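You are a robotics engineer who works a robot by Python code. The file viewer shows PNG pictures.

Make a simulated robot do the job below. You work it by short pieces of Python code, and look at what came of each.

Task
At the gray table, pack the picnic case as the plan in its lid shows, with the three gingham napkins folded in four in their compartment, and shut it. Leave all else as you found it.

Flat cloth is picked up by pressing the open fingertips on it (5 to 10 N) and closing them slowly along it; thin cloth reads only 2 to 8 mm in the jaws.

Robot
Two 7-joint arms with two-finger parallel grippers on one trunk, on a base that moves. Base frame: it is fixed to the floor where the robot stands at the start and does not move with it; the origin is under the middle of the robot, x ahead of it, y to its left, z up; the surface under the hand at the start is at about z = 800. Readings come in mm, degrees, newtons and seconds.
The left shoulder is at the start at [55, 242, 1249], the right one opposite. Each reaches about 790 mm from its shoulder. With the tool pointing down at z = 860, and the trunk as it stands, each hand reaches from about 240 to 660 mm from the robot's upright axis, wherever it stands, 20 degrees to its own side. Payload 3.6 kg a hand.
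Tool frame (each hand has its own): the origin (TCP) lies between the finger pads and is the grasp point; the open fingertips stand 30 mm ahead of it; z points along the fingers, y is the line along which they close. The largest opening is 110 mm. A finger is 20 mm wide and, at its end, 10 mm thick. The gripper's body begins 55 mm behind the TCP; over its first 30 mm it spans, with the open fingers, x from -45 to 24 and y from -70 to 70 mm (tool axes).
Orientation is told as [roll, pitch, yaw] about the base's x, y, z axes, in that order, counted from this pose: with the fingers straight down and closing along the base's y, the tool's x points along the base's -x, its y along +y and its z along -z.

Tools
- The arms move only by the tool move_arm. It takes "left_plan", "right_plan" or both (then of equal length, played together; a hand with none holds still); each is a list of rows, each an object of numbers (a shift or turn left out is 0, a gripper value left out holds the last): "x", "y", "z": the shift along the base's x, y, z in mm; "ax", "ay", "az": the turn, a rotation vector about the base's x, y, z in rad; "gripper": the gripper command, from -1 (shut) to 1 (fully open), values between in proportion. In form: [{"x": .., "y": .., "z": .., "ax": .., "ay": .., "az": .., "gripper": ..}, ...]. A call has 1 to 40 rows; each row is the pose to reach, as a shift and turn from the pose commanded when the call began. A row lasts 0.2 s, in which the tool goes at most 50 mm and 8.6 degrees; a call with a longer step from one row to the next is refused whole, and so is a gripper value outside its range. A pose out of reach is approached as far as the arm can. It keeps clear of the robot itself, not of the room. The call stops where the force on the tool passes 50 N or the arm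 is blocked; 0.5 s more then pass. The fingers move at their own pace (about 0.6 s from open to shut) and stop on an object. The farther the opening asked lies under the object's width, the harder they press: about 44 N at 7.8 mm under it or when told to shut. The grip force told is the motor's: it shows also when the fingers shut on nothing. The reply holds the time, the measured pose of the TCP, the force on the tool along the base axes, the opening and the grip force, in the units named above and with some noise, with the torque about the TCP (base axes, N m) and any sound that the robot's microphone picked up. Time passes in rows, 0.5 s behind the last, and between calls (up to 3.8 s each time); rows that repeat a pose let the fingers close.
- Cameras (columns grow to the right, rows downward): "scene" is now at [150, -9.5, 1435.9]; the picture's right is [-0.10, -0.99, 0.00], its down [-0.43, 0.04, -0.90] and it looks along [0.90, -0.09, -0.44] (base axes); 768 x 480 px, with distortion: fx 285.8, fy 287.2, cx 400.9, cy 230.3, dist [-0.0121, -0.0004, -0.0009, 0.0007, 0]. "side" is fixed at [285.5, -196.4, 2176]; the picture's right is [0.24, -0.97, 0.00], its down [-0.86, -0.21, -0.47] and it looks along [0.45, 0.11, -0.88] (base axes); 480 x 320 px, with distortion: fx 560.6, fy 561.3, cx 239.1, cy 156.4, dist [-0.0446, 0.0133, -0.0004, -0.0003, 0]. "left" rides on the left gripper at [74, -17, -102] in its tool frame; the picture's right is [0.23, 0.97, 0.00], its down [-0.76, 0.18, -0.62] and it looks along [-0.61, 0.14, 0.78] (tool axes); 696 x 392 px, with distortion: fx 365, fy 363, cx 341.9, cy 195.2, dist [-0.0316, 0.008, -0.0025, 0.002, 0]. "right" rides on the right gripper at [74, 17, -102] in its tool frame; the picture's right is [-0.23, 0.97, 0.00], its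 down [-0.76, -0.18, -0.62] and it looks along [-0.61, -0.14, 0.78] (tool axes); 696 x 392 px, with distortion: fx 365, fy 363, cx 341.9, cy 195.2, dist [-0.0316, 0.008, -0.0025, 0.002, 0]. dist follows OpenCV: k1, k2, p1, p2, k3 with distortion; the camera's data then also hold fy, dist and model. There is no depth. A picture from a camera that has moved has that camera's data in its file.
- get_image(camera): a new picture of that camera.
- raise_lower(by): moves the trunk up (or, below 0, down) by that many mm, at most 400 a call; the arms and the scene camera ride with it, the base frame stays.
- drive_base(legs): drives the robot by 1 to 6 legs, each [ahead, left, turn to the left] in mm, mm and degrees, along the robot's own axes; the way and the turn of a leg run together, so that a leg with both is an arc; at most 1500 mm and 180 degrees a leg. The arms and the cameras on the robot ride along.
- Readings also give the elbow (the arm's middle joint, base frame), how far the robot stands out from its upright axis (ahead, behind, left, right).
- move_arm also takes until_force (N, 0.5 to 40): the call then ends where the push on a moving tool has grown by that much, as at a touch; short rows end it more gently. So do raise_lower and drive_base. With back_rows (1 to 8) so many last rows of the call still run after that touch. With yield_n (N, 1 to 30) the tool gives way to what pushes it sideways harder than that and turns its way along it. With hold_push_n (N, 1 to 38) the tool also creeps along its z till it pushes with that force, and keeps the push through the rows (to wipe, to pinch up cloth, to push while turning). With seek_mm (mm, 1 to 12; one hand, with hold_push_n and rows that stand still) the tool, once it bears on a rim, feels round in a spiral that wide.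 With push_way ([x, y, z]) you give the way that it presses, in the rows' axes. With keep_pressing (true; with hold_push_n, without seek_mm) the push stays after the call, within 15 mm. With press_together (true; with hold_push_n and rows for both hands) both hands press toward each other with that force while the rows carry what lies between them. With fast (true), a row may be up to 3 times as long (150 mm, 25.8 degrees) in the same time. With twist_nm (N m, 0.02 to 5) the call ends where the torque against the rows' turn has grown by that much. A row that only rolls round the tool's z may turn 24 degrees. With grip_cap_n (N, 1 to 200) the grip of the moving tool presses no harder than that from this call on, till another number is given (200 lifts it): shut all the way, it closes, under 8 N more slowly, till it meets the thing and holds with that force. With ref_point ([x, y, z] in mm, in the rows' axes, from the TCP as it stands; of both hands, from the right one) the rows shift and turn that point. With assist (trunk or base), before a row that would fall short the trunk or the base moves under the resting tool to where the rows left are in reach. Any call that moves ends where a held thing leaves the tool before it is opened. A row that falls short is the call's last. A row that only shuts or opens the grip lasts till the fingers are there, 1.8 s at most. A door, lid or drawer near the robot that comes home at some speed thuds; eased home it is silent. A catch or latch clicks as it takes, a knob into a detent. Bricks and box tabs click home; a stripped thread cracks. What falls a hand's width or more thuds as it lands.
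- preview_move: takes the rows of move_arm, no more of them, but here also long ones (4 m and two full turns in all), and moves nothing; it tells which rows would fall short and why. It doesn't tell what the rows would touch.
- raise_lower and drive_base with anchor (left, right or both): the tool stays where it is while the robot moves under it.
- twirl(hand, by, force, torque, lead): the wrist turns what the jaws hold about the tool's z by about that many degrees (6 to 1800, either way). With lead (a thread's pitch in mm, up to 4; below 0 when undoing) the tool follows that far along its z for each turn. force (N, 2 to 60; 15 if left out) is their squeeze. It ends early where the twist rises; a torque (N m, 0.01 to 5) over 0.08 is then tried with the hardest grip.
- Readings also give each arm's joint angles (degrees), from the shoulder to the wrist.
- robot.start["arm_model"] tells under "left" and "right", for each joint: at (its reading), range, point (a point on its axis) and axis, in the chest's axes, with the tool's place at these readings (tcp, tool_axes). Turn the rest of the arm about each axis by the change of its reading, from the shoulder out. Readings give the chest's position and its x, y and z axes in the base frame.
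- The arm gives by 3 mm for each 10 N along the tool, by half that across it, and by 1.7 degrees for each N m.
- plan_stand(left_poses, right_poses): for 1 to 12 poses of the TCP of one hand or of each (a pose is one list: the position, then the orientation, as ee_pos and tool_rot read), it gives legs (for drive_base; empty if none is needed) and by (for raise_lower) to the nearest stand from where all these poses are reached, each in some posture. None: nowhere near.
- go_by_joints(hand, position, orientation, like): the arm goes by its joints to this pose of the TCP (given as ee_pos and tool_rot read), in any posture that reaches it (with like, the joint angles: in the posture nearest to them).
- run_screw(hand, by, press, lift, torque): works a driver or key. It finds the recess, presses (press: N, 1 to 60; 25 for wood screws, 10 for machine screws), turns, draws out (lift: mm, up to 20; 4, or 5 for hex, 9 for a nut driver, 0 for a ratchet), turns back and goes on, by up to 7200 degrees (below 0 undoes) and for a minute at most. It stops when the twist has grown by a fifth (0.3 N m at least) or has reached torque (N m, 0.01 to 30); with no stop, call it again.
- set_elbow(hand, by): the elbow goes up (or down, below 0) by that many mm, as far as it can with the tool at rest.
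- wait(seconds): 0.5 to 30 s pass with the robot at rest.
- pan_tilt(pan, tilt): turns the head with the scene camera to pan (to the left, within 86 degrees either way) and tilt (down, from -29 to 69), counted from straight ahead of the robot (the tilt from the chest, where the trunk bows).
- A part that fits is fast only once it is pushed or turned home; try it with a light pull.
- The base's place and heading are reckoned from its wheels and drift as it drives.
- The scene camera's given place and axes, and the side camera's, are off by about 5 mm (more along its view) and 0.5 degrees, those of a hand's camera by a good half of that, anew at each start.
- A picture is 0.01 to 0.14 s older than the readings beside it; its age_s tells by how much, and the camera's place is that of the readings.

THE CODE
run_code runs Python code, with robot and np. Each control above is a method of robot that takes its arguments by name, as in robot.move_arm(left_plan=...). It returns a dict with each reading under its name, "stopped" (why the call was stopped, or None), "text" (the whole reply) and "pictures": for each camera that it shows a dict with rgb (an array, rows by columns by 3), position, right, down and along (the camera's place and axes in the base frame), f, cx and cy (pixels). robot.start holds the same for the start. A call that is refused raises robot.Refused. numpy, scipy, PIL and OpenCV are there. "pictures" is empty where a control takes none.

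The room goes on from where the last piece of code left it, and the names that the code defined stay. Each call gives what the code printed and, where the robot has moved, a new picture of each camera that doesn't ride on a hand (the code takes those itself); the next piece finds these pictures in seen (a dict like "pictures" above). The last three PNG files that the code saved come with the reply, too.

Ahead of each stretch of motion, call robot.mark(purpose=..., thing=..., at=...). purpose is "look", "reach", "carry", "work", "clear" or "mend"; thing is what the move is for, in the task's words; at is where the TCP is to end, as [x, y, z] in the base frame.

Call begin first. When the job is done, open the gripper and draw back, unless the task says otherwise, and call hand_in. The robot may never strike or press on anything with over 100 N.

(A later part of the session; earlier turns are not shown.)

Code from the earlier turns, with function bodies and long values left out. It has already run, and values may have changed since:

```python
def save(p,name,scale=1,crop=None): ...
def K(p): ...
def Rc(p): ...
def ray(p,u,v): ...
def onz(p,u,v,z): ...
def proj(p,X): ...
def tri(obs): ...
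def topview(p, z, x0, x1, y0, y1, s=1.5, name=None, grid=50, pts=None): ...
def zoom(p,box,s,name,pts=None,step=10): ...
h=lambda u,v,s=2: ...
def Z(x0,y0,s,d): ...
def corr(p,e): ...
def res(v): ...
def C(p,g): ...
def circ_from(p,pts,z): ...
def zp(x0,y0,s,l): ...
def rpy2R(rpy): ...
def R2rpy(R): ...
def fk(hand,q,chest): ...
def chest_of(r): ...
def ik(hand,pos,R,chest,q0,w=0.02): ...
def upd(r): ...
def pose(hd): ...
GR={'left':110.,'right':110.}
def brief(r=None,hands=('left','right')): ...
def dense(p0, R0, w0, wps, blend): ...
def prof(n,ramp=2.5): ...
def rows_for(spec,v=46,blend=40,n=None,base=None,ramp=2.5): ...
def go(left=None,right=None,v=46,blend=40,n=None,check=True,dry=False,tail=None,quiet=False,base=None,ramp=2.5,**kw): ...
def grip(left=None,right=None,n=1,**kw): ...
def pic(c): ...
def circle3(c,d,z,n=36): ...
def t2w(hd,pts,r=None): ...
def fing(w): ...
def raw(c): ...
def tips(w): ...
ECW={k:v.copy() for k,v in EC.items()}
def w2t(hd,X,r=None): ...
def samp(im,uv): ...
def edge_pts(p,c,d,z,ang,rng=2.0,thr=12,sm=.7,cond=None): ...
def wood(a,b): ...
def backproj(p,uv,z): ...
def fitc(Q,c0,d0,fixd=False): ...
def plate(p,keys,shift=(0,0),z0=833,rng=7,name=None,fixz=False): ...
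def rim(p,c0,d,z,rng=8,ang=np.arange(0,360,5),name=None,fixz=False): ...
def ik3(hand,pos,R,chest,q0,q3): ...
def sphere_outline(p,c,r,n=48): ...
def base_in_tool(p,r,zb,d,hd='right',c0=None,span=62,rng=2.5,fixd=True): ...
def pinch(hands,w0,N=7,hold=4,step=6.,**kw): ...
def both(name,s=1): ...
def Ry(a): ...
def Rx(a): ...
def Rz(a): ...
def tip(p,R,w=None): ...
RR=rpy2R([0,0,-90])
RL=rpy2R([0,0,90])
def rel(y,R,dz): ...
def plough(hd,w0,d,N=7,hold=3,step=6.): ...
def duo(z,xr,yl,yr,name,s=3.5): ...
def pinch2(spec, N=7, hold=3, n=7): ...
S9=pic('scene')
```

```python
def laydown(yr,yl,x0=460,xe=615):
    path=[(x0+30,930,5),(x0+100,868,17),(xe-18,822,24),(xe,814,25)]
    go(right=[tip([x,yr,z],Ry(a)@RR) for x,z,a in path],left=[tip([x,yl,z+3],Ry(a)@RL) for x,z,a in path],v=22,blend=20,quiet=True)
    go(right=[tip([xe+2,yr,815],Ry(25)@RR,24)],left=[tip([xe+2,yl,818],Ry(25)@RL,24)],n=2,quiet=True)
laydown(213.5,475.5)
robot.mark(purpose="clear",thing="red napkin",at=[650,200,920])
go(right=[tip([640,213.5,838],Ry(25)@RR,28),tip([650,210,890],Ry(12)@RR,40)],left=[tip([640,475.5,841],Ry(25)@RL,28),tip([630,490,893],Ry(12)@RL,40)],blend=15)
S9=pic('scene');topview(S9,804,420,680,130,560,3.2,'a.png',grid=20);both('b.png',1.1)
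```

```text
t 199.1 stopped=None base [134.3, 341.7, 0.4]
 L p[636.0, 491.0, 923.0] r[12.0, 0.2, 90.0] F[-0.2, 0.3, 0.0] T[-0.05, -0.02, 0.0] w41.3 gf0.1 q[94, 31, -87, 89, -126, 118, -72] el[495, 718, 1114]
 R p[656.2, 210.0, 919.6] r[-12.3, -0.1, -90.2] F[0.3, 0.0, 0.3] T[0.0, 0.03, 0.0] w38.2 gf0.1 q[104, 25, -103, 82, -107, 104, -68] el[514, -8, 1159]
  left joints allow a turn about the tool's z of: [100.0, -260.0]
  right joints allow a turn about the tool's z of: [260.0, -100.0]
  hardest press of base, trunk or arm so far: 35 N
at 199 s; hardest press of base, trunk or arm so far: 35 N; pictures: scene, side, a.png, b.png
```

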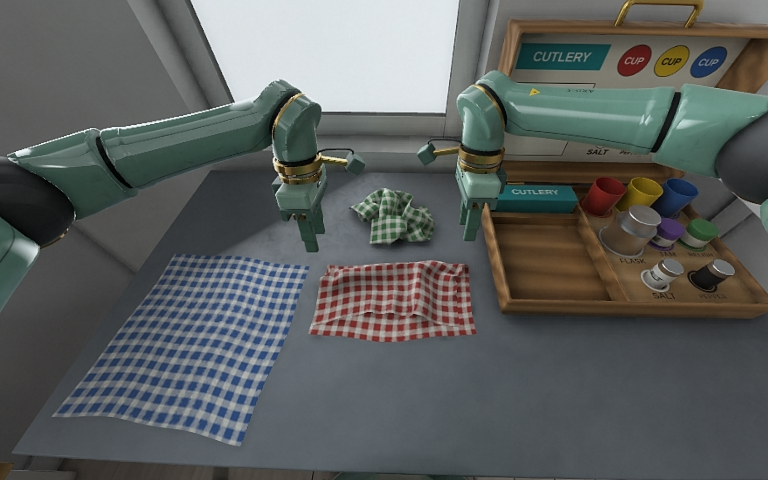

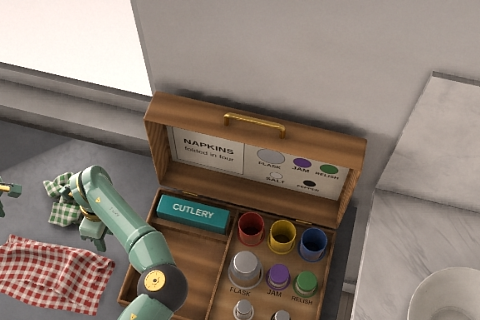

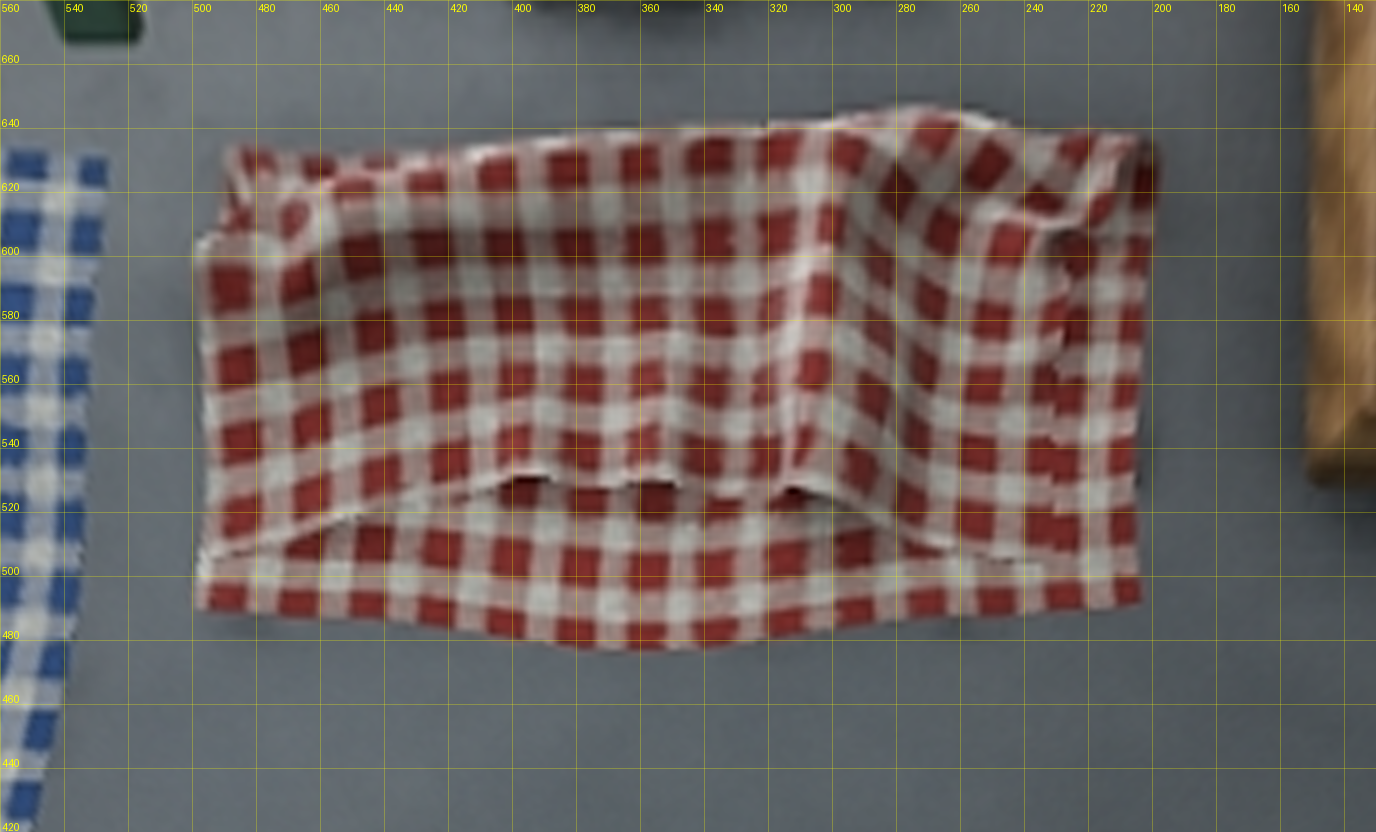

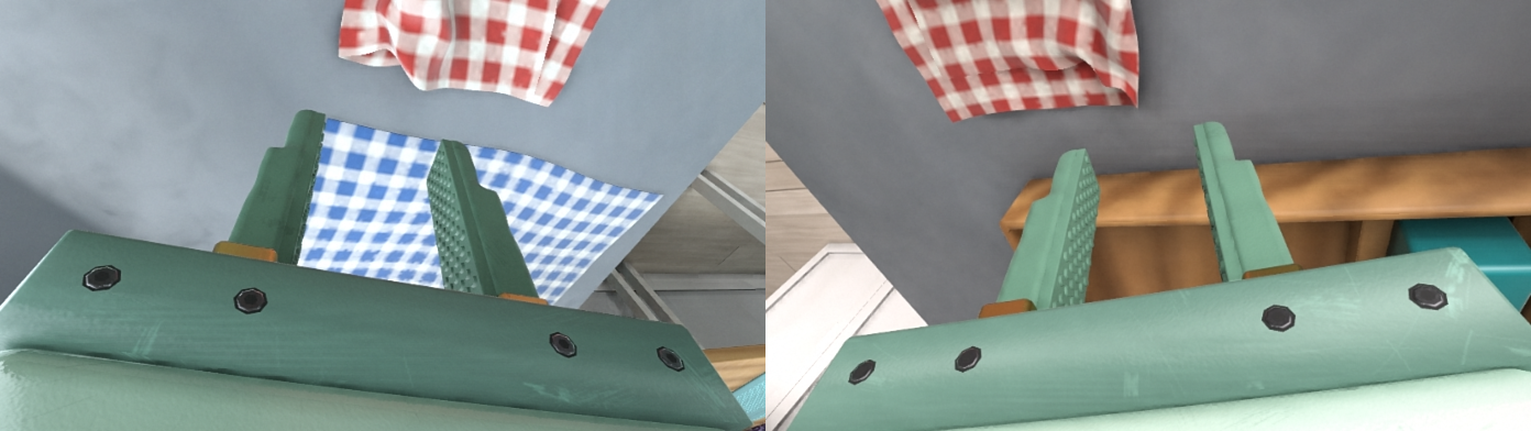

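```python
robot.mark(purpose="mend",thing="red napkin, top layer's corners",at=[527,240,832])
go(right=[([535,240,890],[0,0,-90],32)],left=[([535,480,893],[0,0,90],32)],blend=40,quiet=True)
duo(804,(460,660),(410,520),(180,300),'a.png',6)
```

```text
at 201 s; hardest press of base, trunk or arm so far: 35 N; pictures: scene, side, a.png
```

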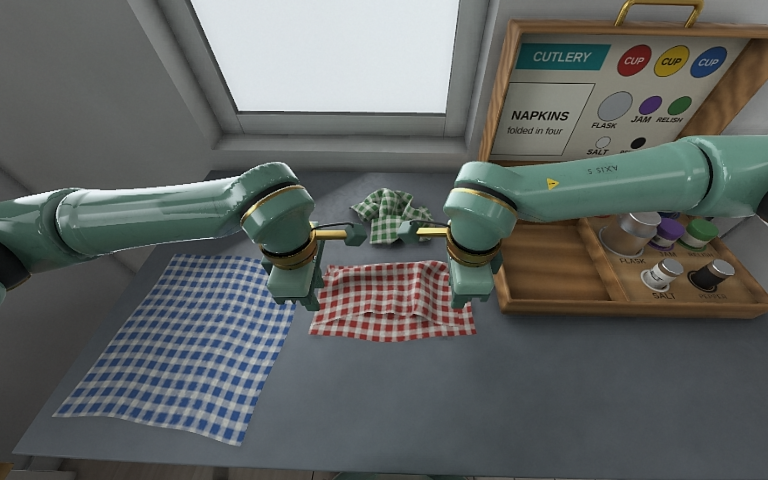

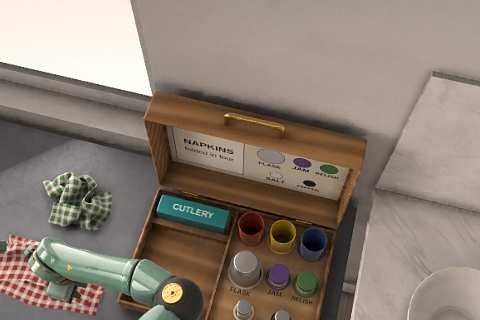

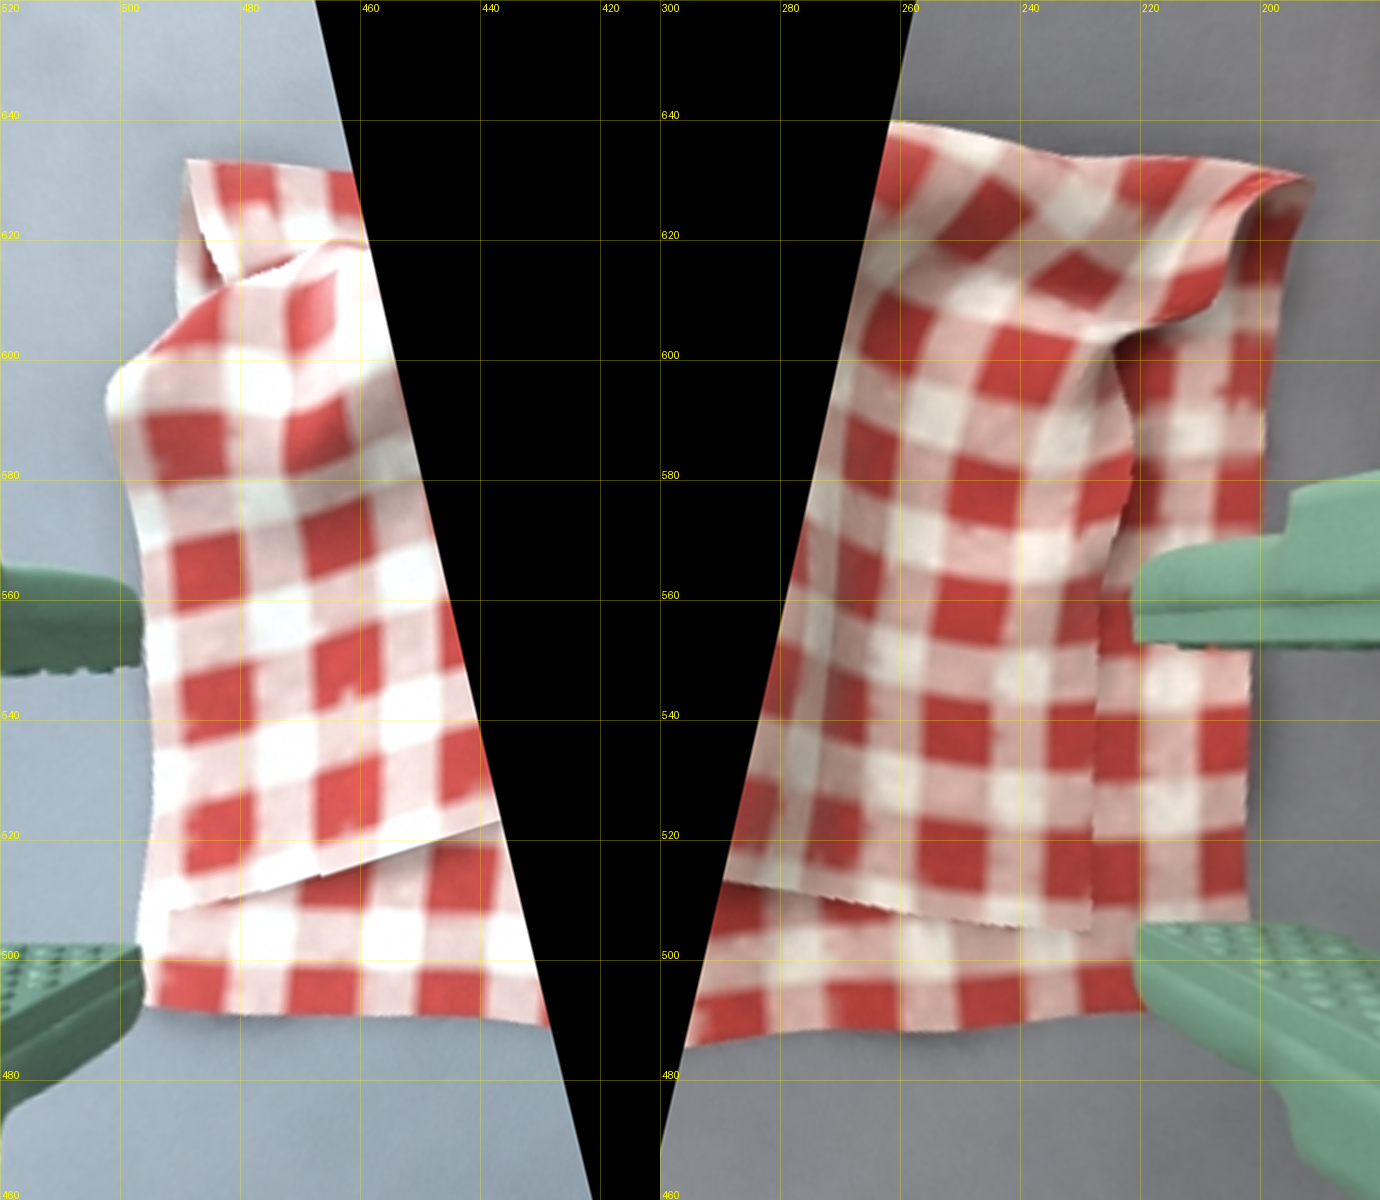

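```python
go(right=[([532,242,836],[0,0,-90],32)],left=[([535,483,839],[0,0,90],32)],v=28,quiet=True)
pinch2({'left':(32,(0,0)),'right':(32,(0,0))},N=5,n=5,hold=2)
go(right=[([535,232,875],[0,0,-90]),([535,213,900],None)],left=[([536,483,878],[0,0,90]),([537,483.5,903],None)],v=16,blend=20)
S9=pic('scene');zoom(S9,(270,230,530,370),5,'a.png');duo(803,(460,660),(410,520),(180,300),'b.png',4)
```

```text
t 204.3 stopped=None base [134.3, 341.7, 0.4]
 L p[535.2, 482.7, 834.5] r[-0.1, 0.1, 90.1] F[-0.6, 0.5, 3.2] T[-0.04, -0.02, -0.01] w0.0 gf26.4 q[79, 40, -90, 119, -144, 104, -43] el[454, 760, 1053]
 R p[531.5, 241.8, 830.8] r[0.1, -0.1, -90.2] F[-1.3, -0.8, 7.1] T[-0.04, 0.05, 0.01] w0.0 gf29.7 q[94, 30, -107, 116, -131, 89, -26] el[501, -33, 1105]
  left_mean force: [-0.47, 0.2, 3.45]
  right_mean force: [0.02, -0.09, 3.3]
  left joints allow a turn about the tool's z of: [150.0, -230.0]
  right joints allow a turn about the tool's z of: [220.0, -160.0]
  hardest press of base, trunk or arm so far: 35 N
t 206.0 stopped=None base [134.3, 341.8, 0.4]
 L p[537.0, 483.8, 900.9] r[-0.1, 0.2, 90.0] F[-0.1, 0.2, -0.1] T[-0.03, 0.01, -0.01] w0.0 gf26.4 q[87, 41, -86, 123, -137, 111, -45] el[462, 765, 1090]
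 R p[535.3, 212.8, 897.5] r[0.2, 0.0, -90.2] F[0.1, 0.1, 0.0] T[0.0, 0.02, 0.0] w0.0 gf29.9 q[102, 37, -104, 122, -124, 94, -32] el[487, -66, 1148]
  left joints allow a turn about the tool's z of: [140.0, -240.0]
  right joints allow a turn about the tool's z of: [230.0, -150.0]
  hardest press of base, trunk or arm so far: 35 N
at 206 s; hardest press of base, trunk or arm so far: 35 N; pictures: scene, side, a.png, b.png
```

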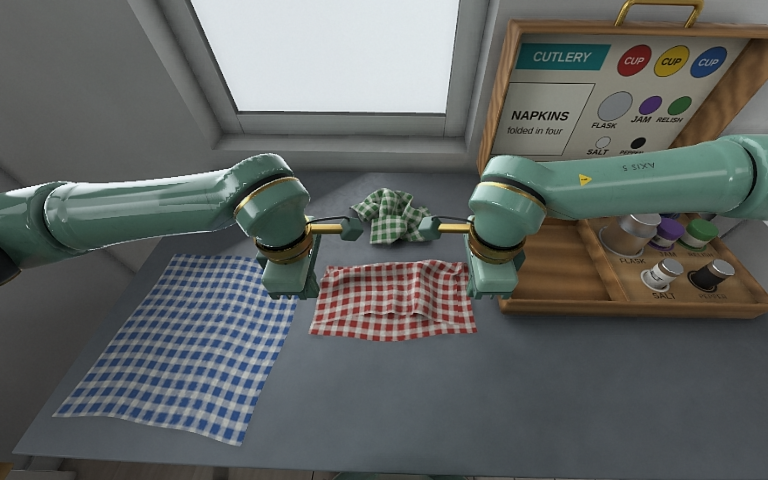

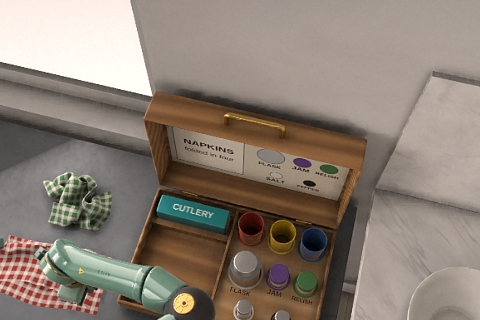

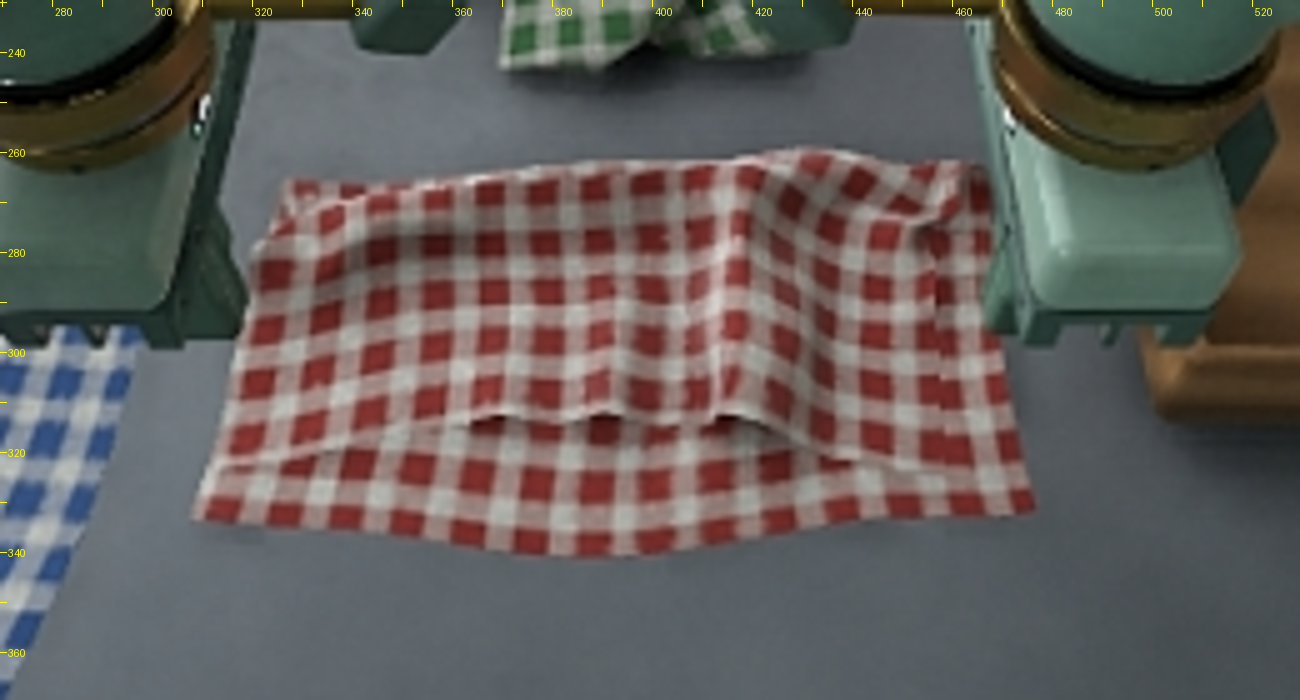

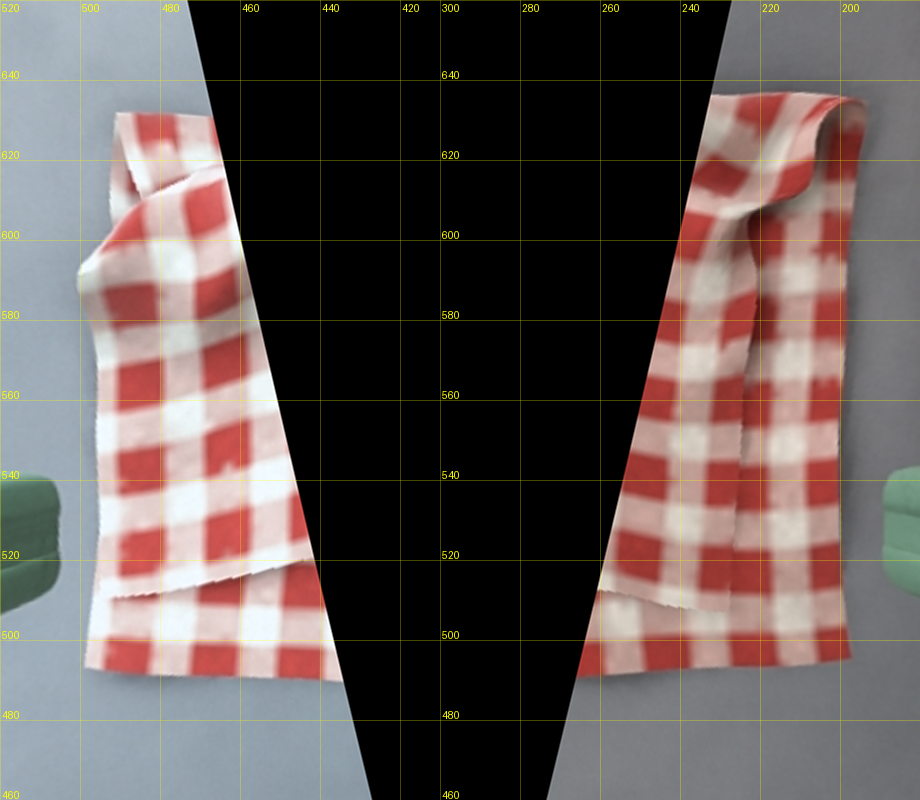

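```python
go(right=[([541,241,862],[0,0,-90],50),([541,241,836],None,50)],left=[([545,482,865],[0,0,90],50),([545,482,839],None,50)],v=28,blend=15,quiet=True)
r=pinch(('left','right'),50,hold=4)
both('a.png',1.1)
if min(r['left_gripper_width'],r['right_gripper_width'])>1:
    go(right=[([541,232,870],[0,0,-90]),([541,213,895],None)],left=[([545,482,873],[0,0,90]),([545,482.5,898],None)],v=16,blend=20)
S9=pic('scene');zoom(S9,(270,230,530,370),5,'b.png');duo(803,(460,660),(410,520),(180,300),'c.png',4)
```

```text
t 215.3 stopped=None base [134.3, 341.8, 0.4]
 L p[544.2, 481.9, 834.6] r[0.0, -0.2, 90.0] F[-0.9, 1.1, 8.9] T[0.03, 0.01, 0.0] w2.1 gf25.3 q[80, 39, -90, 117, -142, 104, -44] el[459, 756, 1057]
 R p[540.7, 241.2, 830.8] r[0.1, 0.3, -89.6] F[-0.4, 1.7, 5.1] T[0.01, 0.06, -0.01] w3.0 gf11.5 q[94, 30, -107, 114, -130, 88, -29] el[501, -34, 1106]
  left_mean force: [-0.55, 0.32, 6.56]
  right_mean force: [0.17, 1.04, 6.45]
  left joints allow a turn about the tool's z of: [150.0, -230.0]
  right joints allow a turn about the tool's z of: [230.0, -160.0]
  hardest press of base, trunk or arm so far: 35 N
t 217.2 stopped=None base [134.3, 341.8, 0.4]
 L p[545.8, 482.7, 895.0] r[0.0, 0.0, 89.9] F[-0.3, -2.4, 0.0] T[-0.07, -0.04, -0.01] w2.1 gf24.8 q[88, 40, -87, 121, -137, 110, -46] el[465, 761, 1091]
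 R p[541.1, 213.0, 892.3] r[-0.1, -0.2, -90.1] F[0.2, 2.6, -0.2] T[0.01, 0.02, 0.0] w3.0 gf11.1 q[102, 36, -104, 120, -124, 93, -33] el[488, -64, 1146]
  left joints allow a turn about the tool's z of: [140.0, -240.0]
  right joints allow a turn about the tool's z of: [230.0, -150.0]
  hardest press of base, trunk or arm so far: 35 N
at 217 s; hardest press of base, trunk or arm so far: 35 N; pictures: scene, side, a.png, b.png, c.png
```

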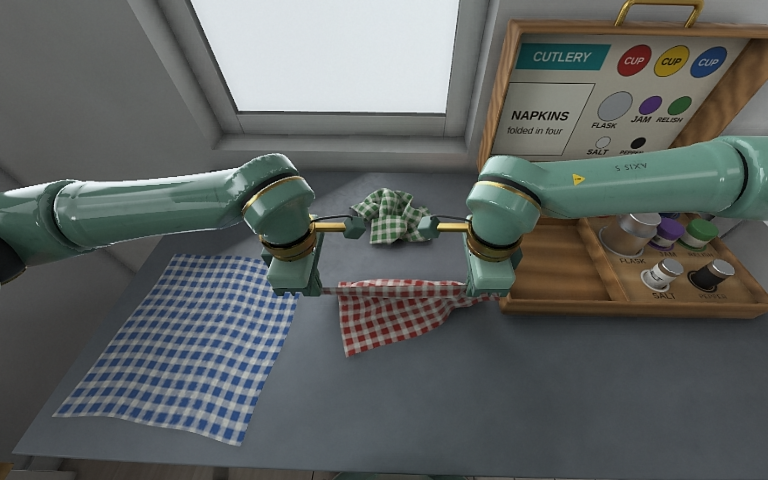

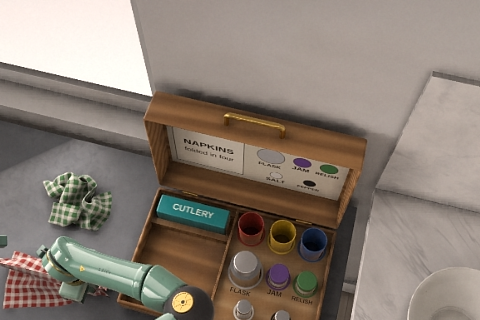

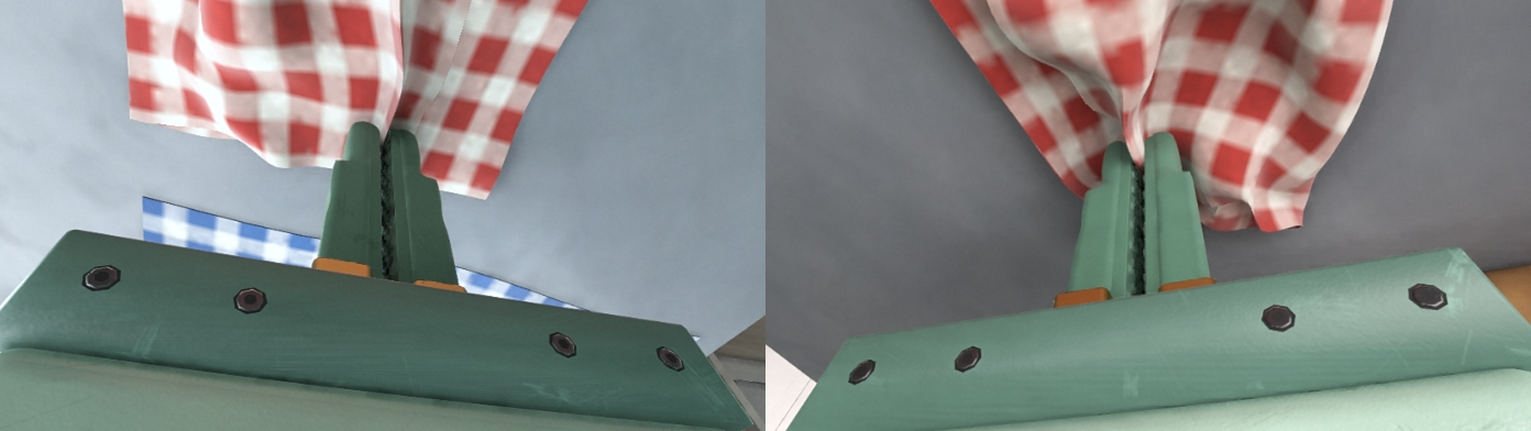

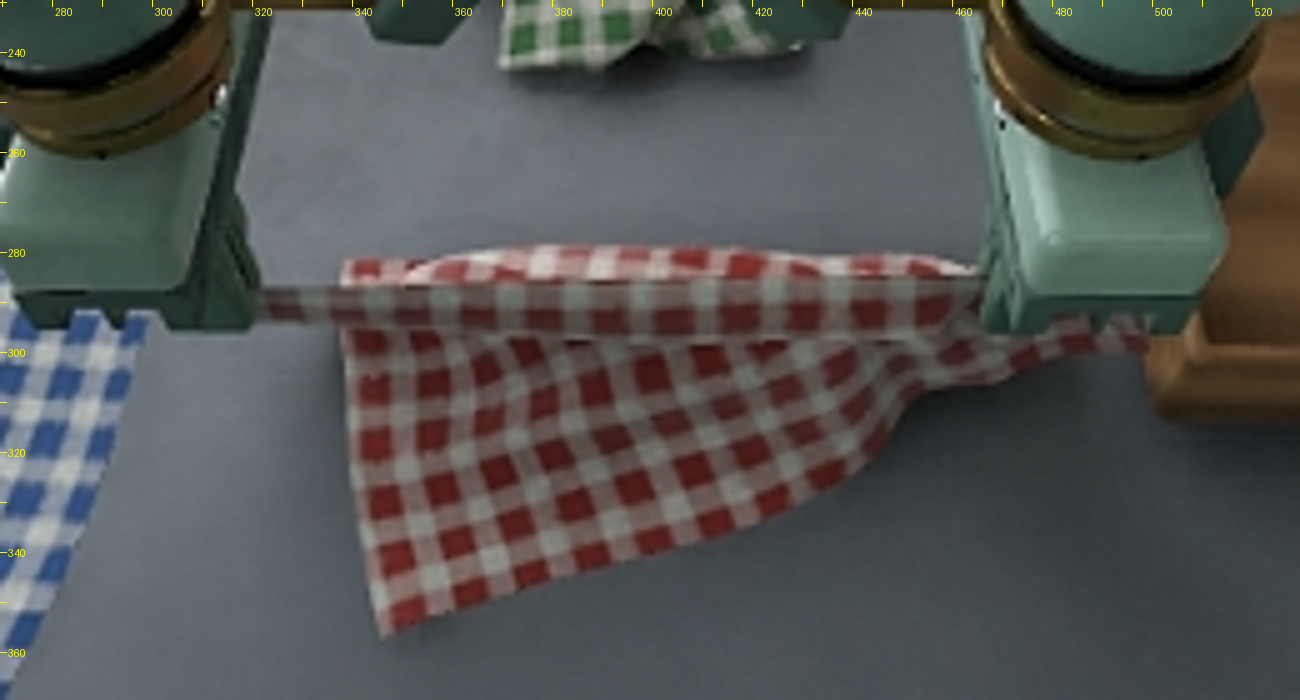

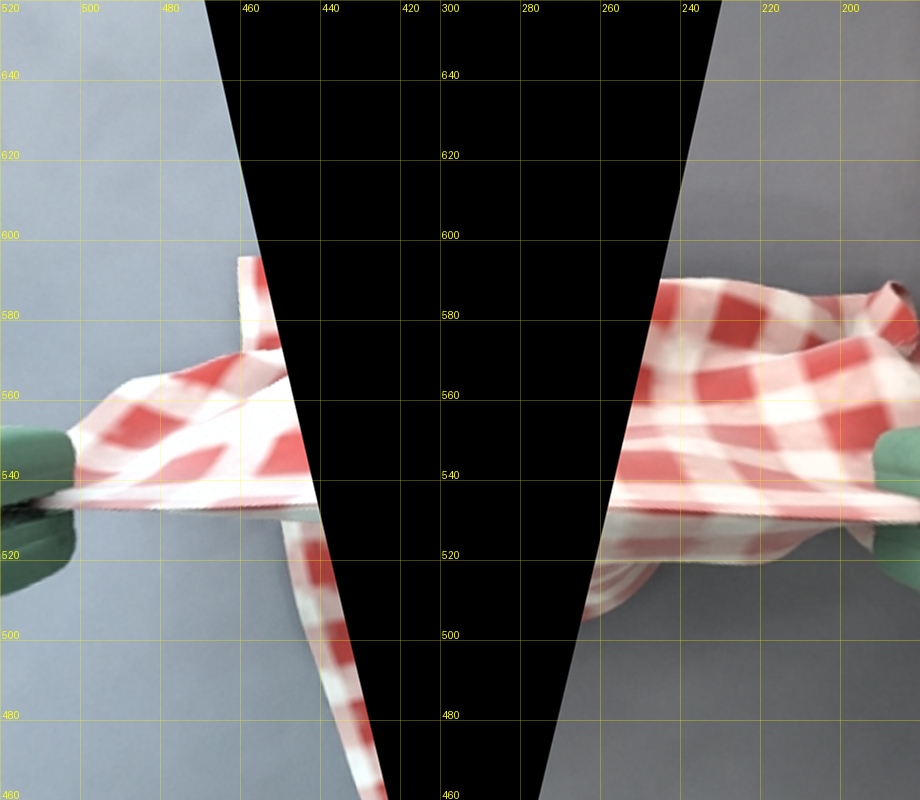

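```python
robot.mark(purpose="mend",thing="red napkin, open it out",at=[530,232,840])
go(right=[([528,232,840],[0,0,-90])],left=[([545,485,890],[0,0,90])],v=18,quiet=True)
grip(right=40)
go(right=[([520,215,890],[0,0,-90],50),([480,215,930],[0,0,-80],50)],left=[([600,500,930],[0,0,90]),([650,500,900],None)],v=22,blend=25)
S9=pic('scene');zoom(S9,(270,200,530,400),5,'a.png');both('b.png',1.1)
```

```text
t 219.7 stopped=None base [134.3, 341.8, 0.4]
 R p[528.1, 231.9, 840.3] r[-0.2, 0.0, -90.1] F[0.3, 0.2, 0.2] T[-0.03, 0.03, 0.0] w40.0 gf0.1 q[95, 32, -107, 118, -130, 89, -27] el[497, -44, 1112]
  left_mean force: [-0.19, 0.19, 0.2]
  right_mean force: [0.3, 0.02, 0.35]
  right joints allow a turn about the tool's z of: [220.0, -160.0]
  hardest press of base, trunk or arm so far: 35 N
t 221.7 stopped=None base [134.3, 341.8, 0.4]
 L p[649.9, 500.3, 898.9] r[0.2, 0.0, 89.9] F[-0.4, 0.1, -0.1] T[-0.03, -0.05, -0.01] w2.1 gf25.0 q[92, 35, -88, 96, -131, 106, -63] el[484, 737, 1106]
 R p[479.5, 214.6, 929.6] r[0.0, 0.0, -80.0] F[0.3, 0.0, 0.3] T[0.0, 0.04, 0.0] w49.9 gf0.1 q[106, 38, -102, 134, -122, 97, -33] el[483, -71, 1168]
  left joints allow a turn about the tool's z of: [120.0, -250.0]
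  right joints allow a turn about the tool's z of: [240.0, -150.0]
  hardest press of base, trunk or arm so far: 35 N
at 222 s; hardest press of base, trunk or arm so far: 35 N; pictures: scene, side, a.png, b.png
```

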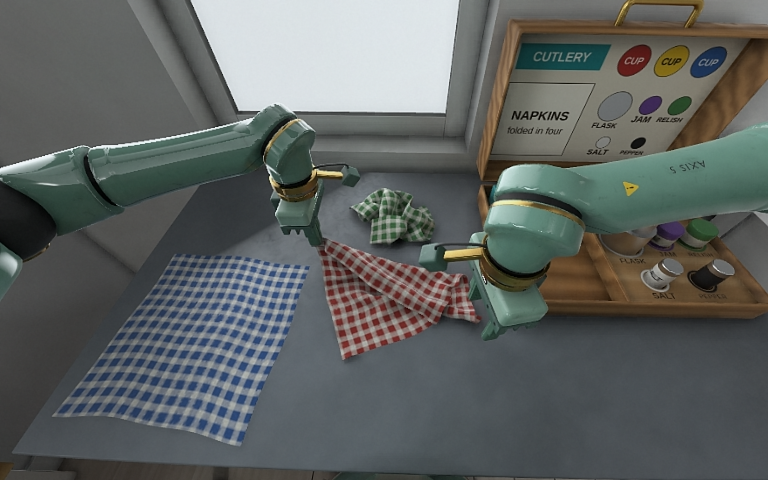

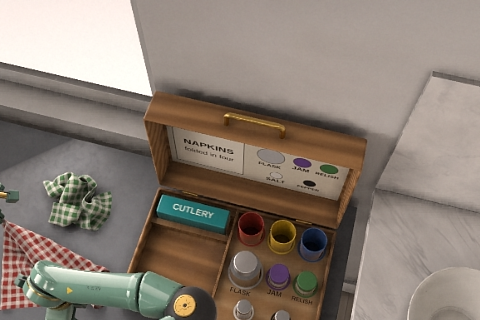

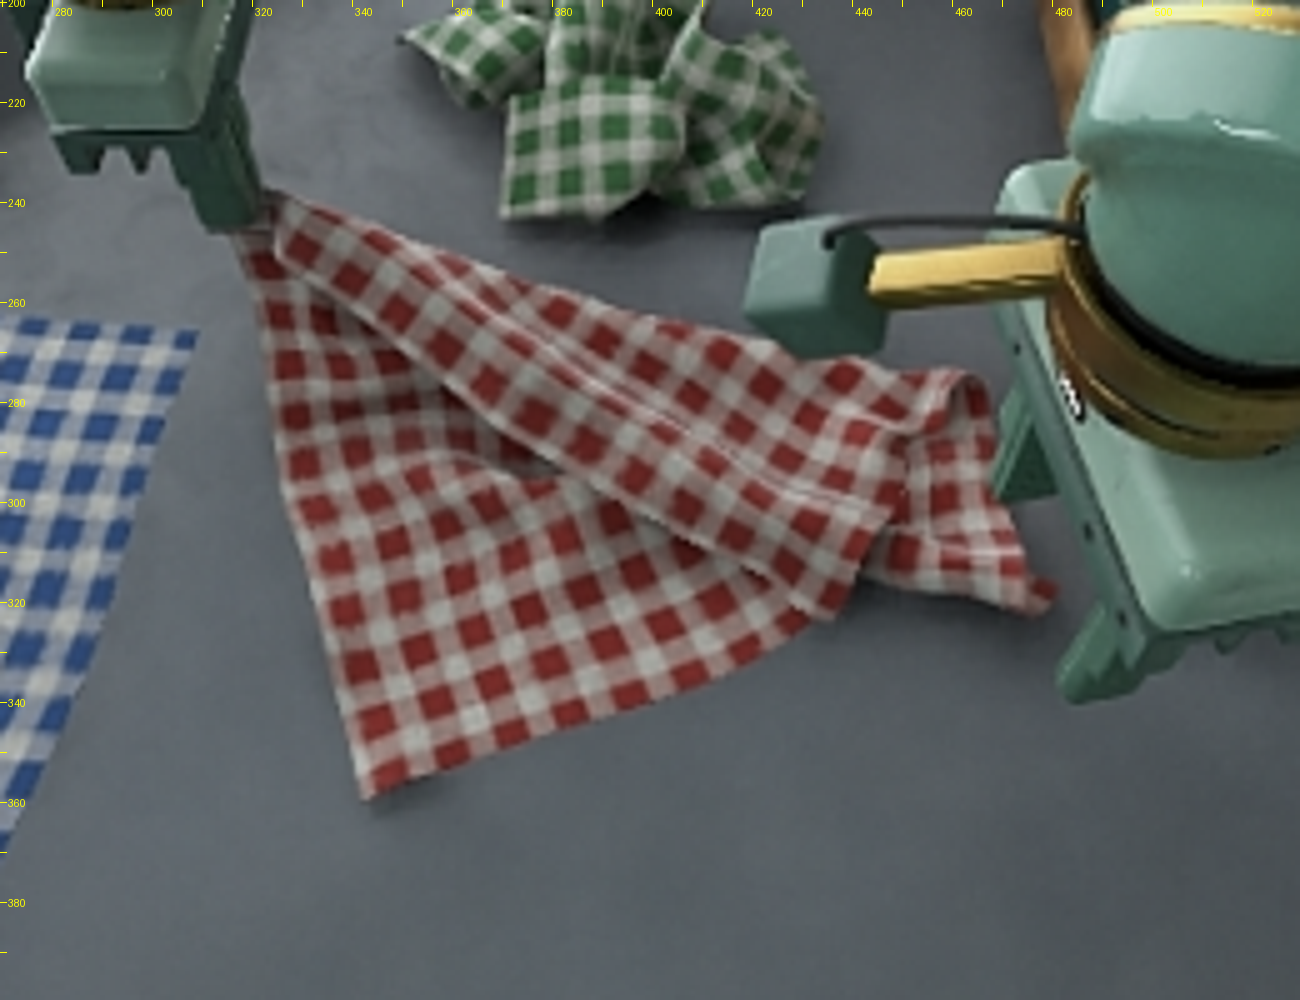

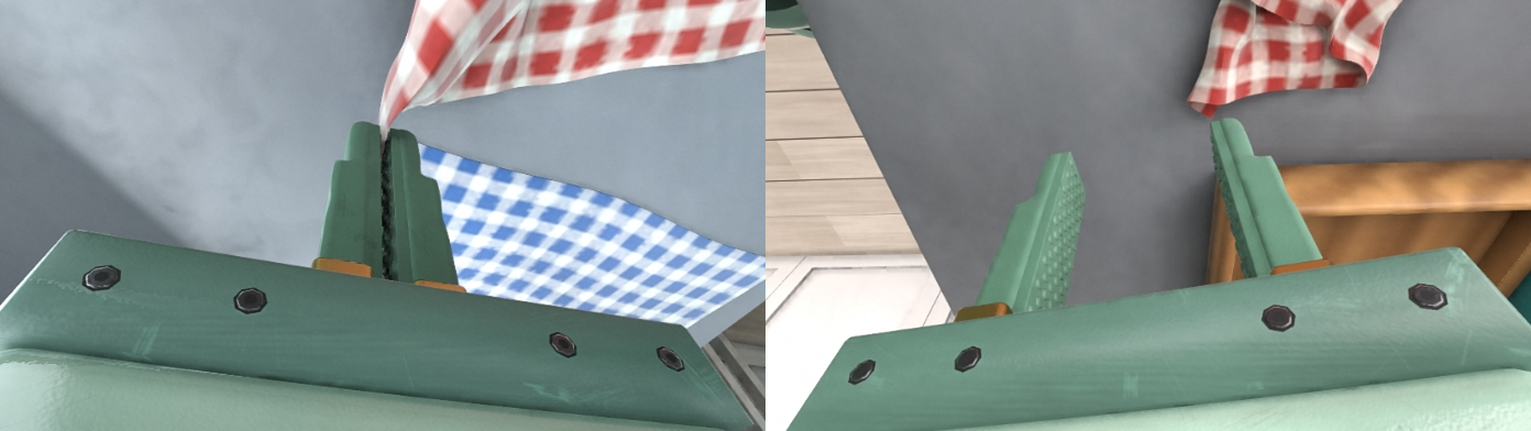

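```python
brief()
p=pic('scene'); save(p,'s.png',2)
both('b.png',1)
topview(p,800,300,930,100,900,1.4,'t.png',50)
```

```text
t 221.7 stopped=None base [134.3, 341.8, 0.4]
 L p[649.9, 500.3, 898.9] r[0.2, 0.0, 89.9] F[-0.4, 0.1, -0.1] T[-0.03, -0.05, -0.01] w2.1 gf25.0 q[92, 35, -88, 96, -131, 106, -63] el[484, 737, 1106]
 R p[479.5, 214.6, 929.6] r[0.0, 0.0, -80.0] F[0.3, 0.0, 0.3] T[0.0, 0.04, 0.0] w49.9 gf0.1 q[106, 38, -102, 134, -122, 97, -33] el[483, -71, 1168]
  left joints allow a turn about the tool's z of: [120.0, -250.0]
  right joints allow a turn about the tool's z of: [240.0, -150.0]
  hardest press of base, trunk or arm so far: 35 N
at 222 s; hardest press of base, trunk or arm so far: 35 N; pictures: s.png, b.png, t.png
```

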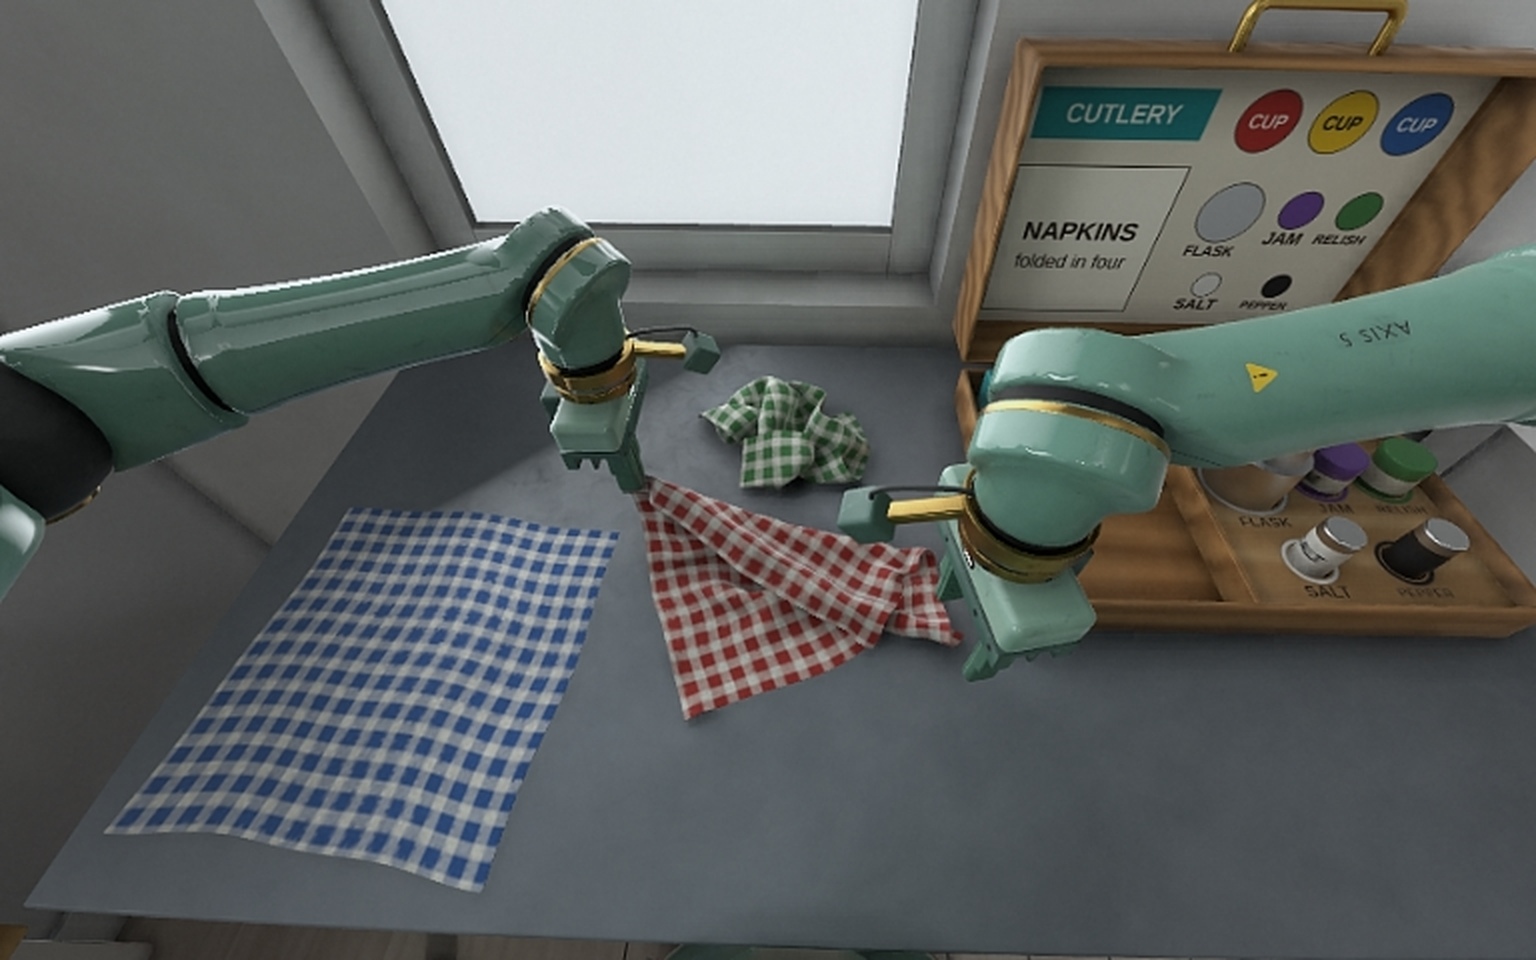

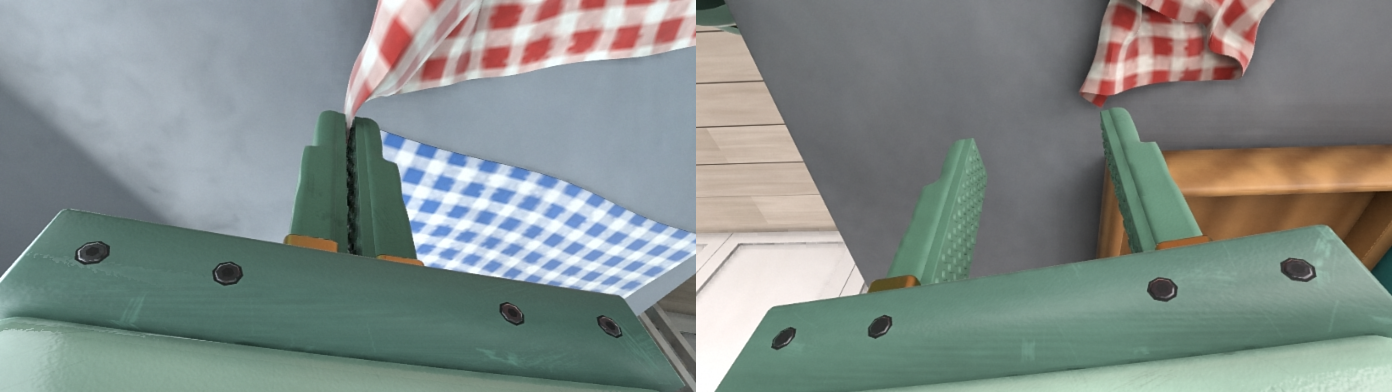

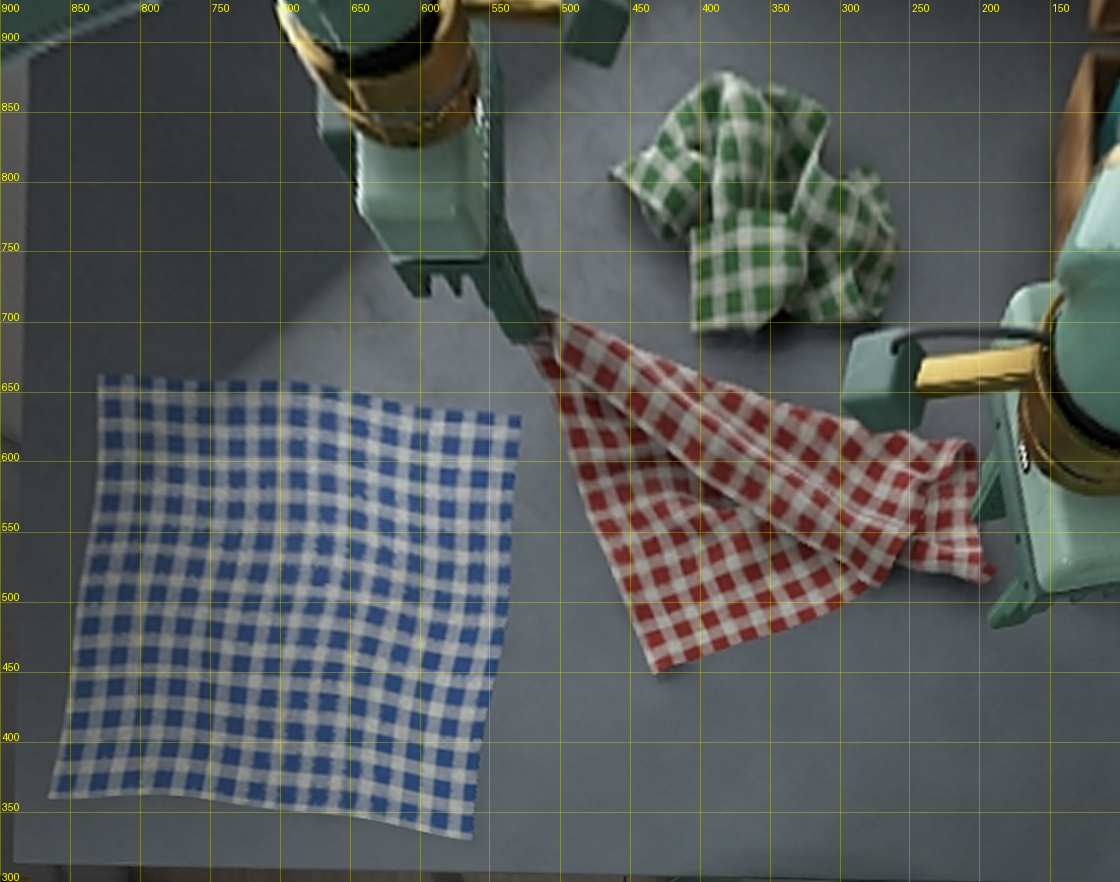

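```python
p=pic('scene'); zoom(p,(320,230,500,370),7,'z1.png')
pr=pic('right'); zoom(pr,(340,0,620,140),4,'z2.png')
ps=corr(raw('side'),ECW['side']); save(ps,'sd.png',3)
```

```text
at 222 s; hardest press of base, trunk or arm so far: 35 N; pictures: z1.png, z2.png, sd.png
```

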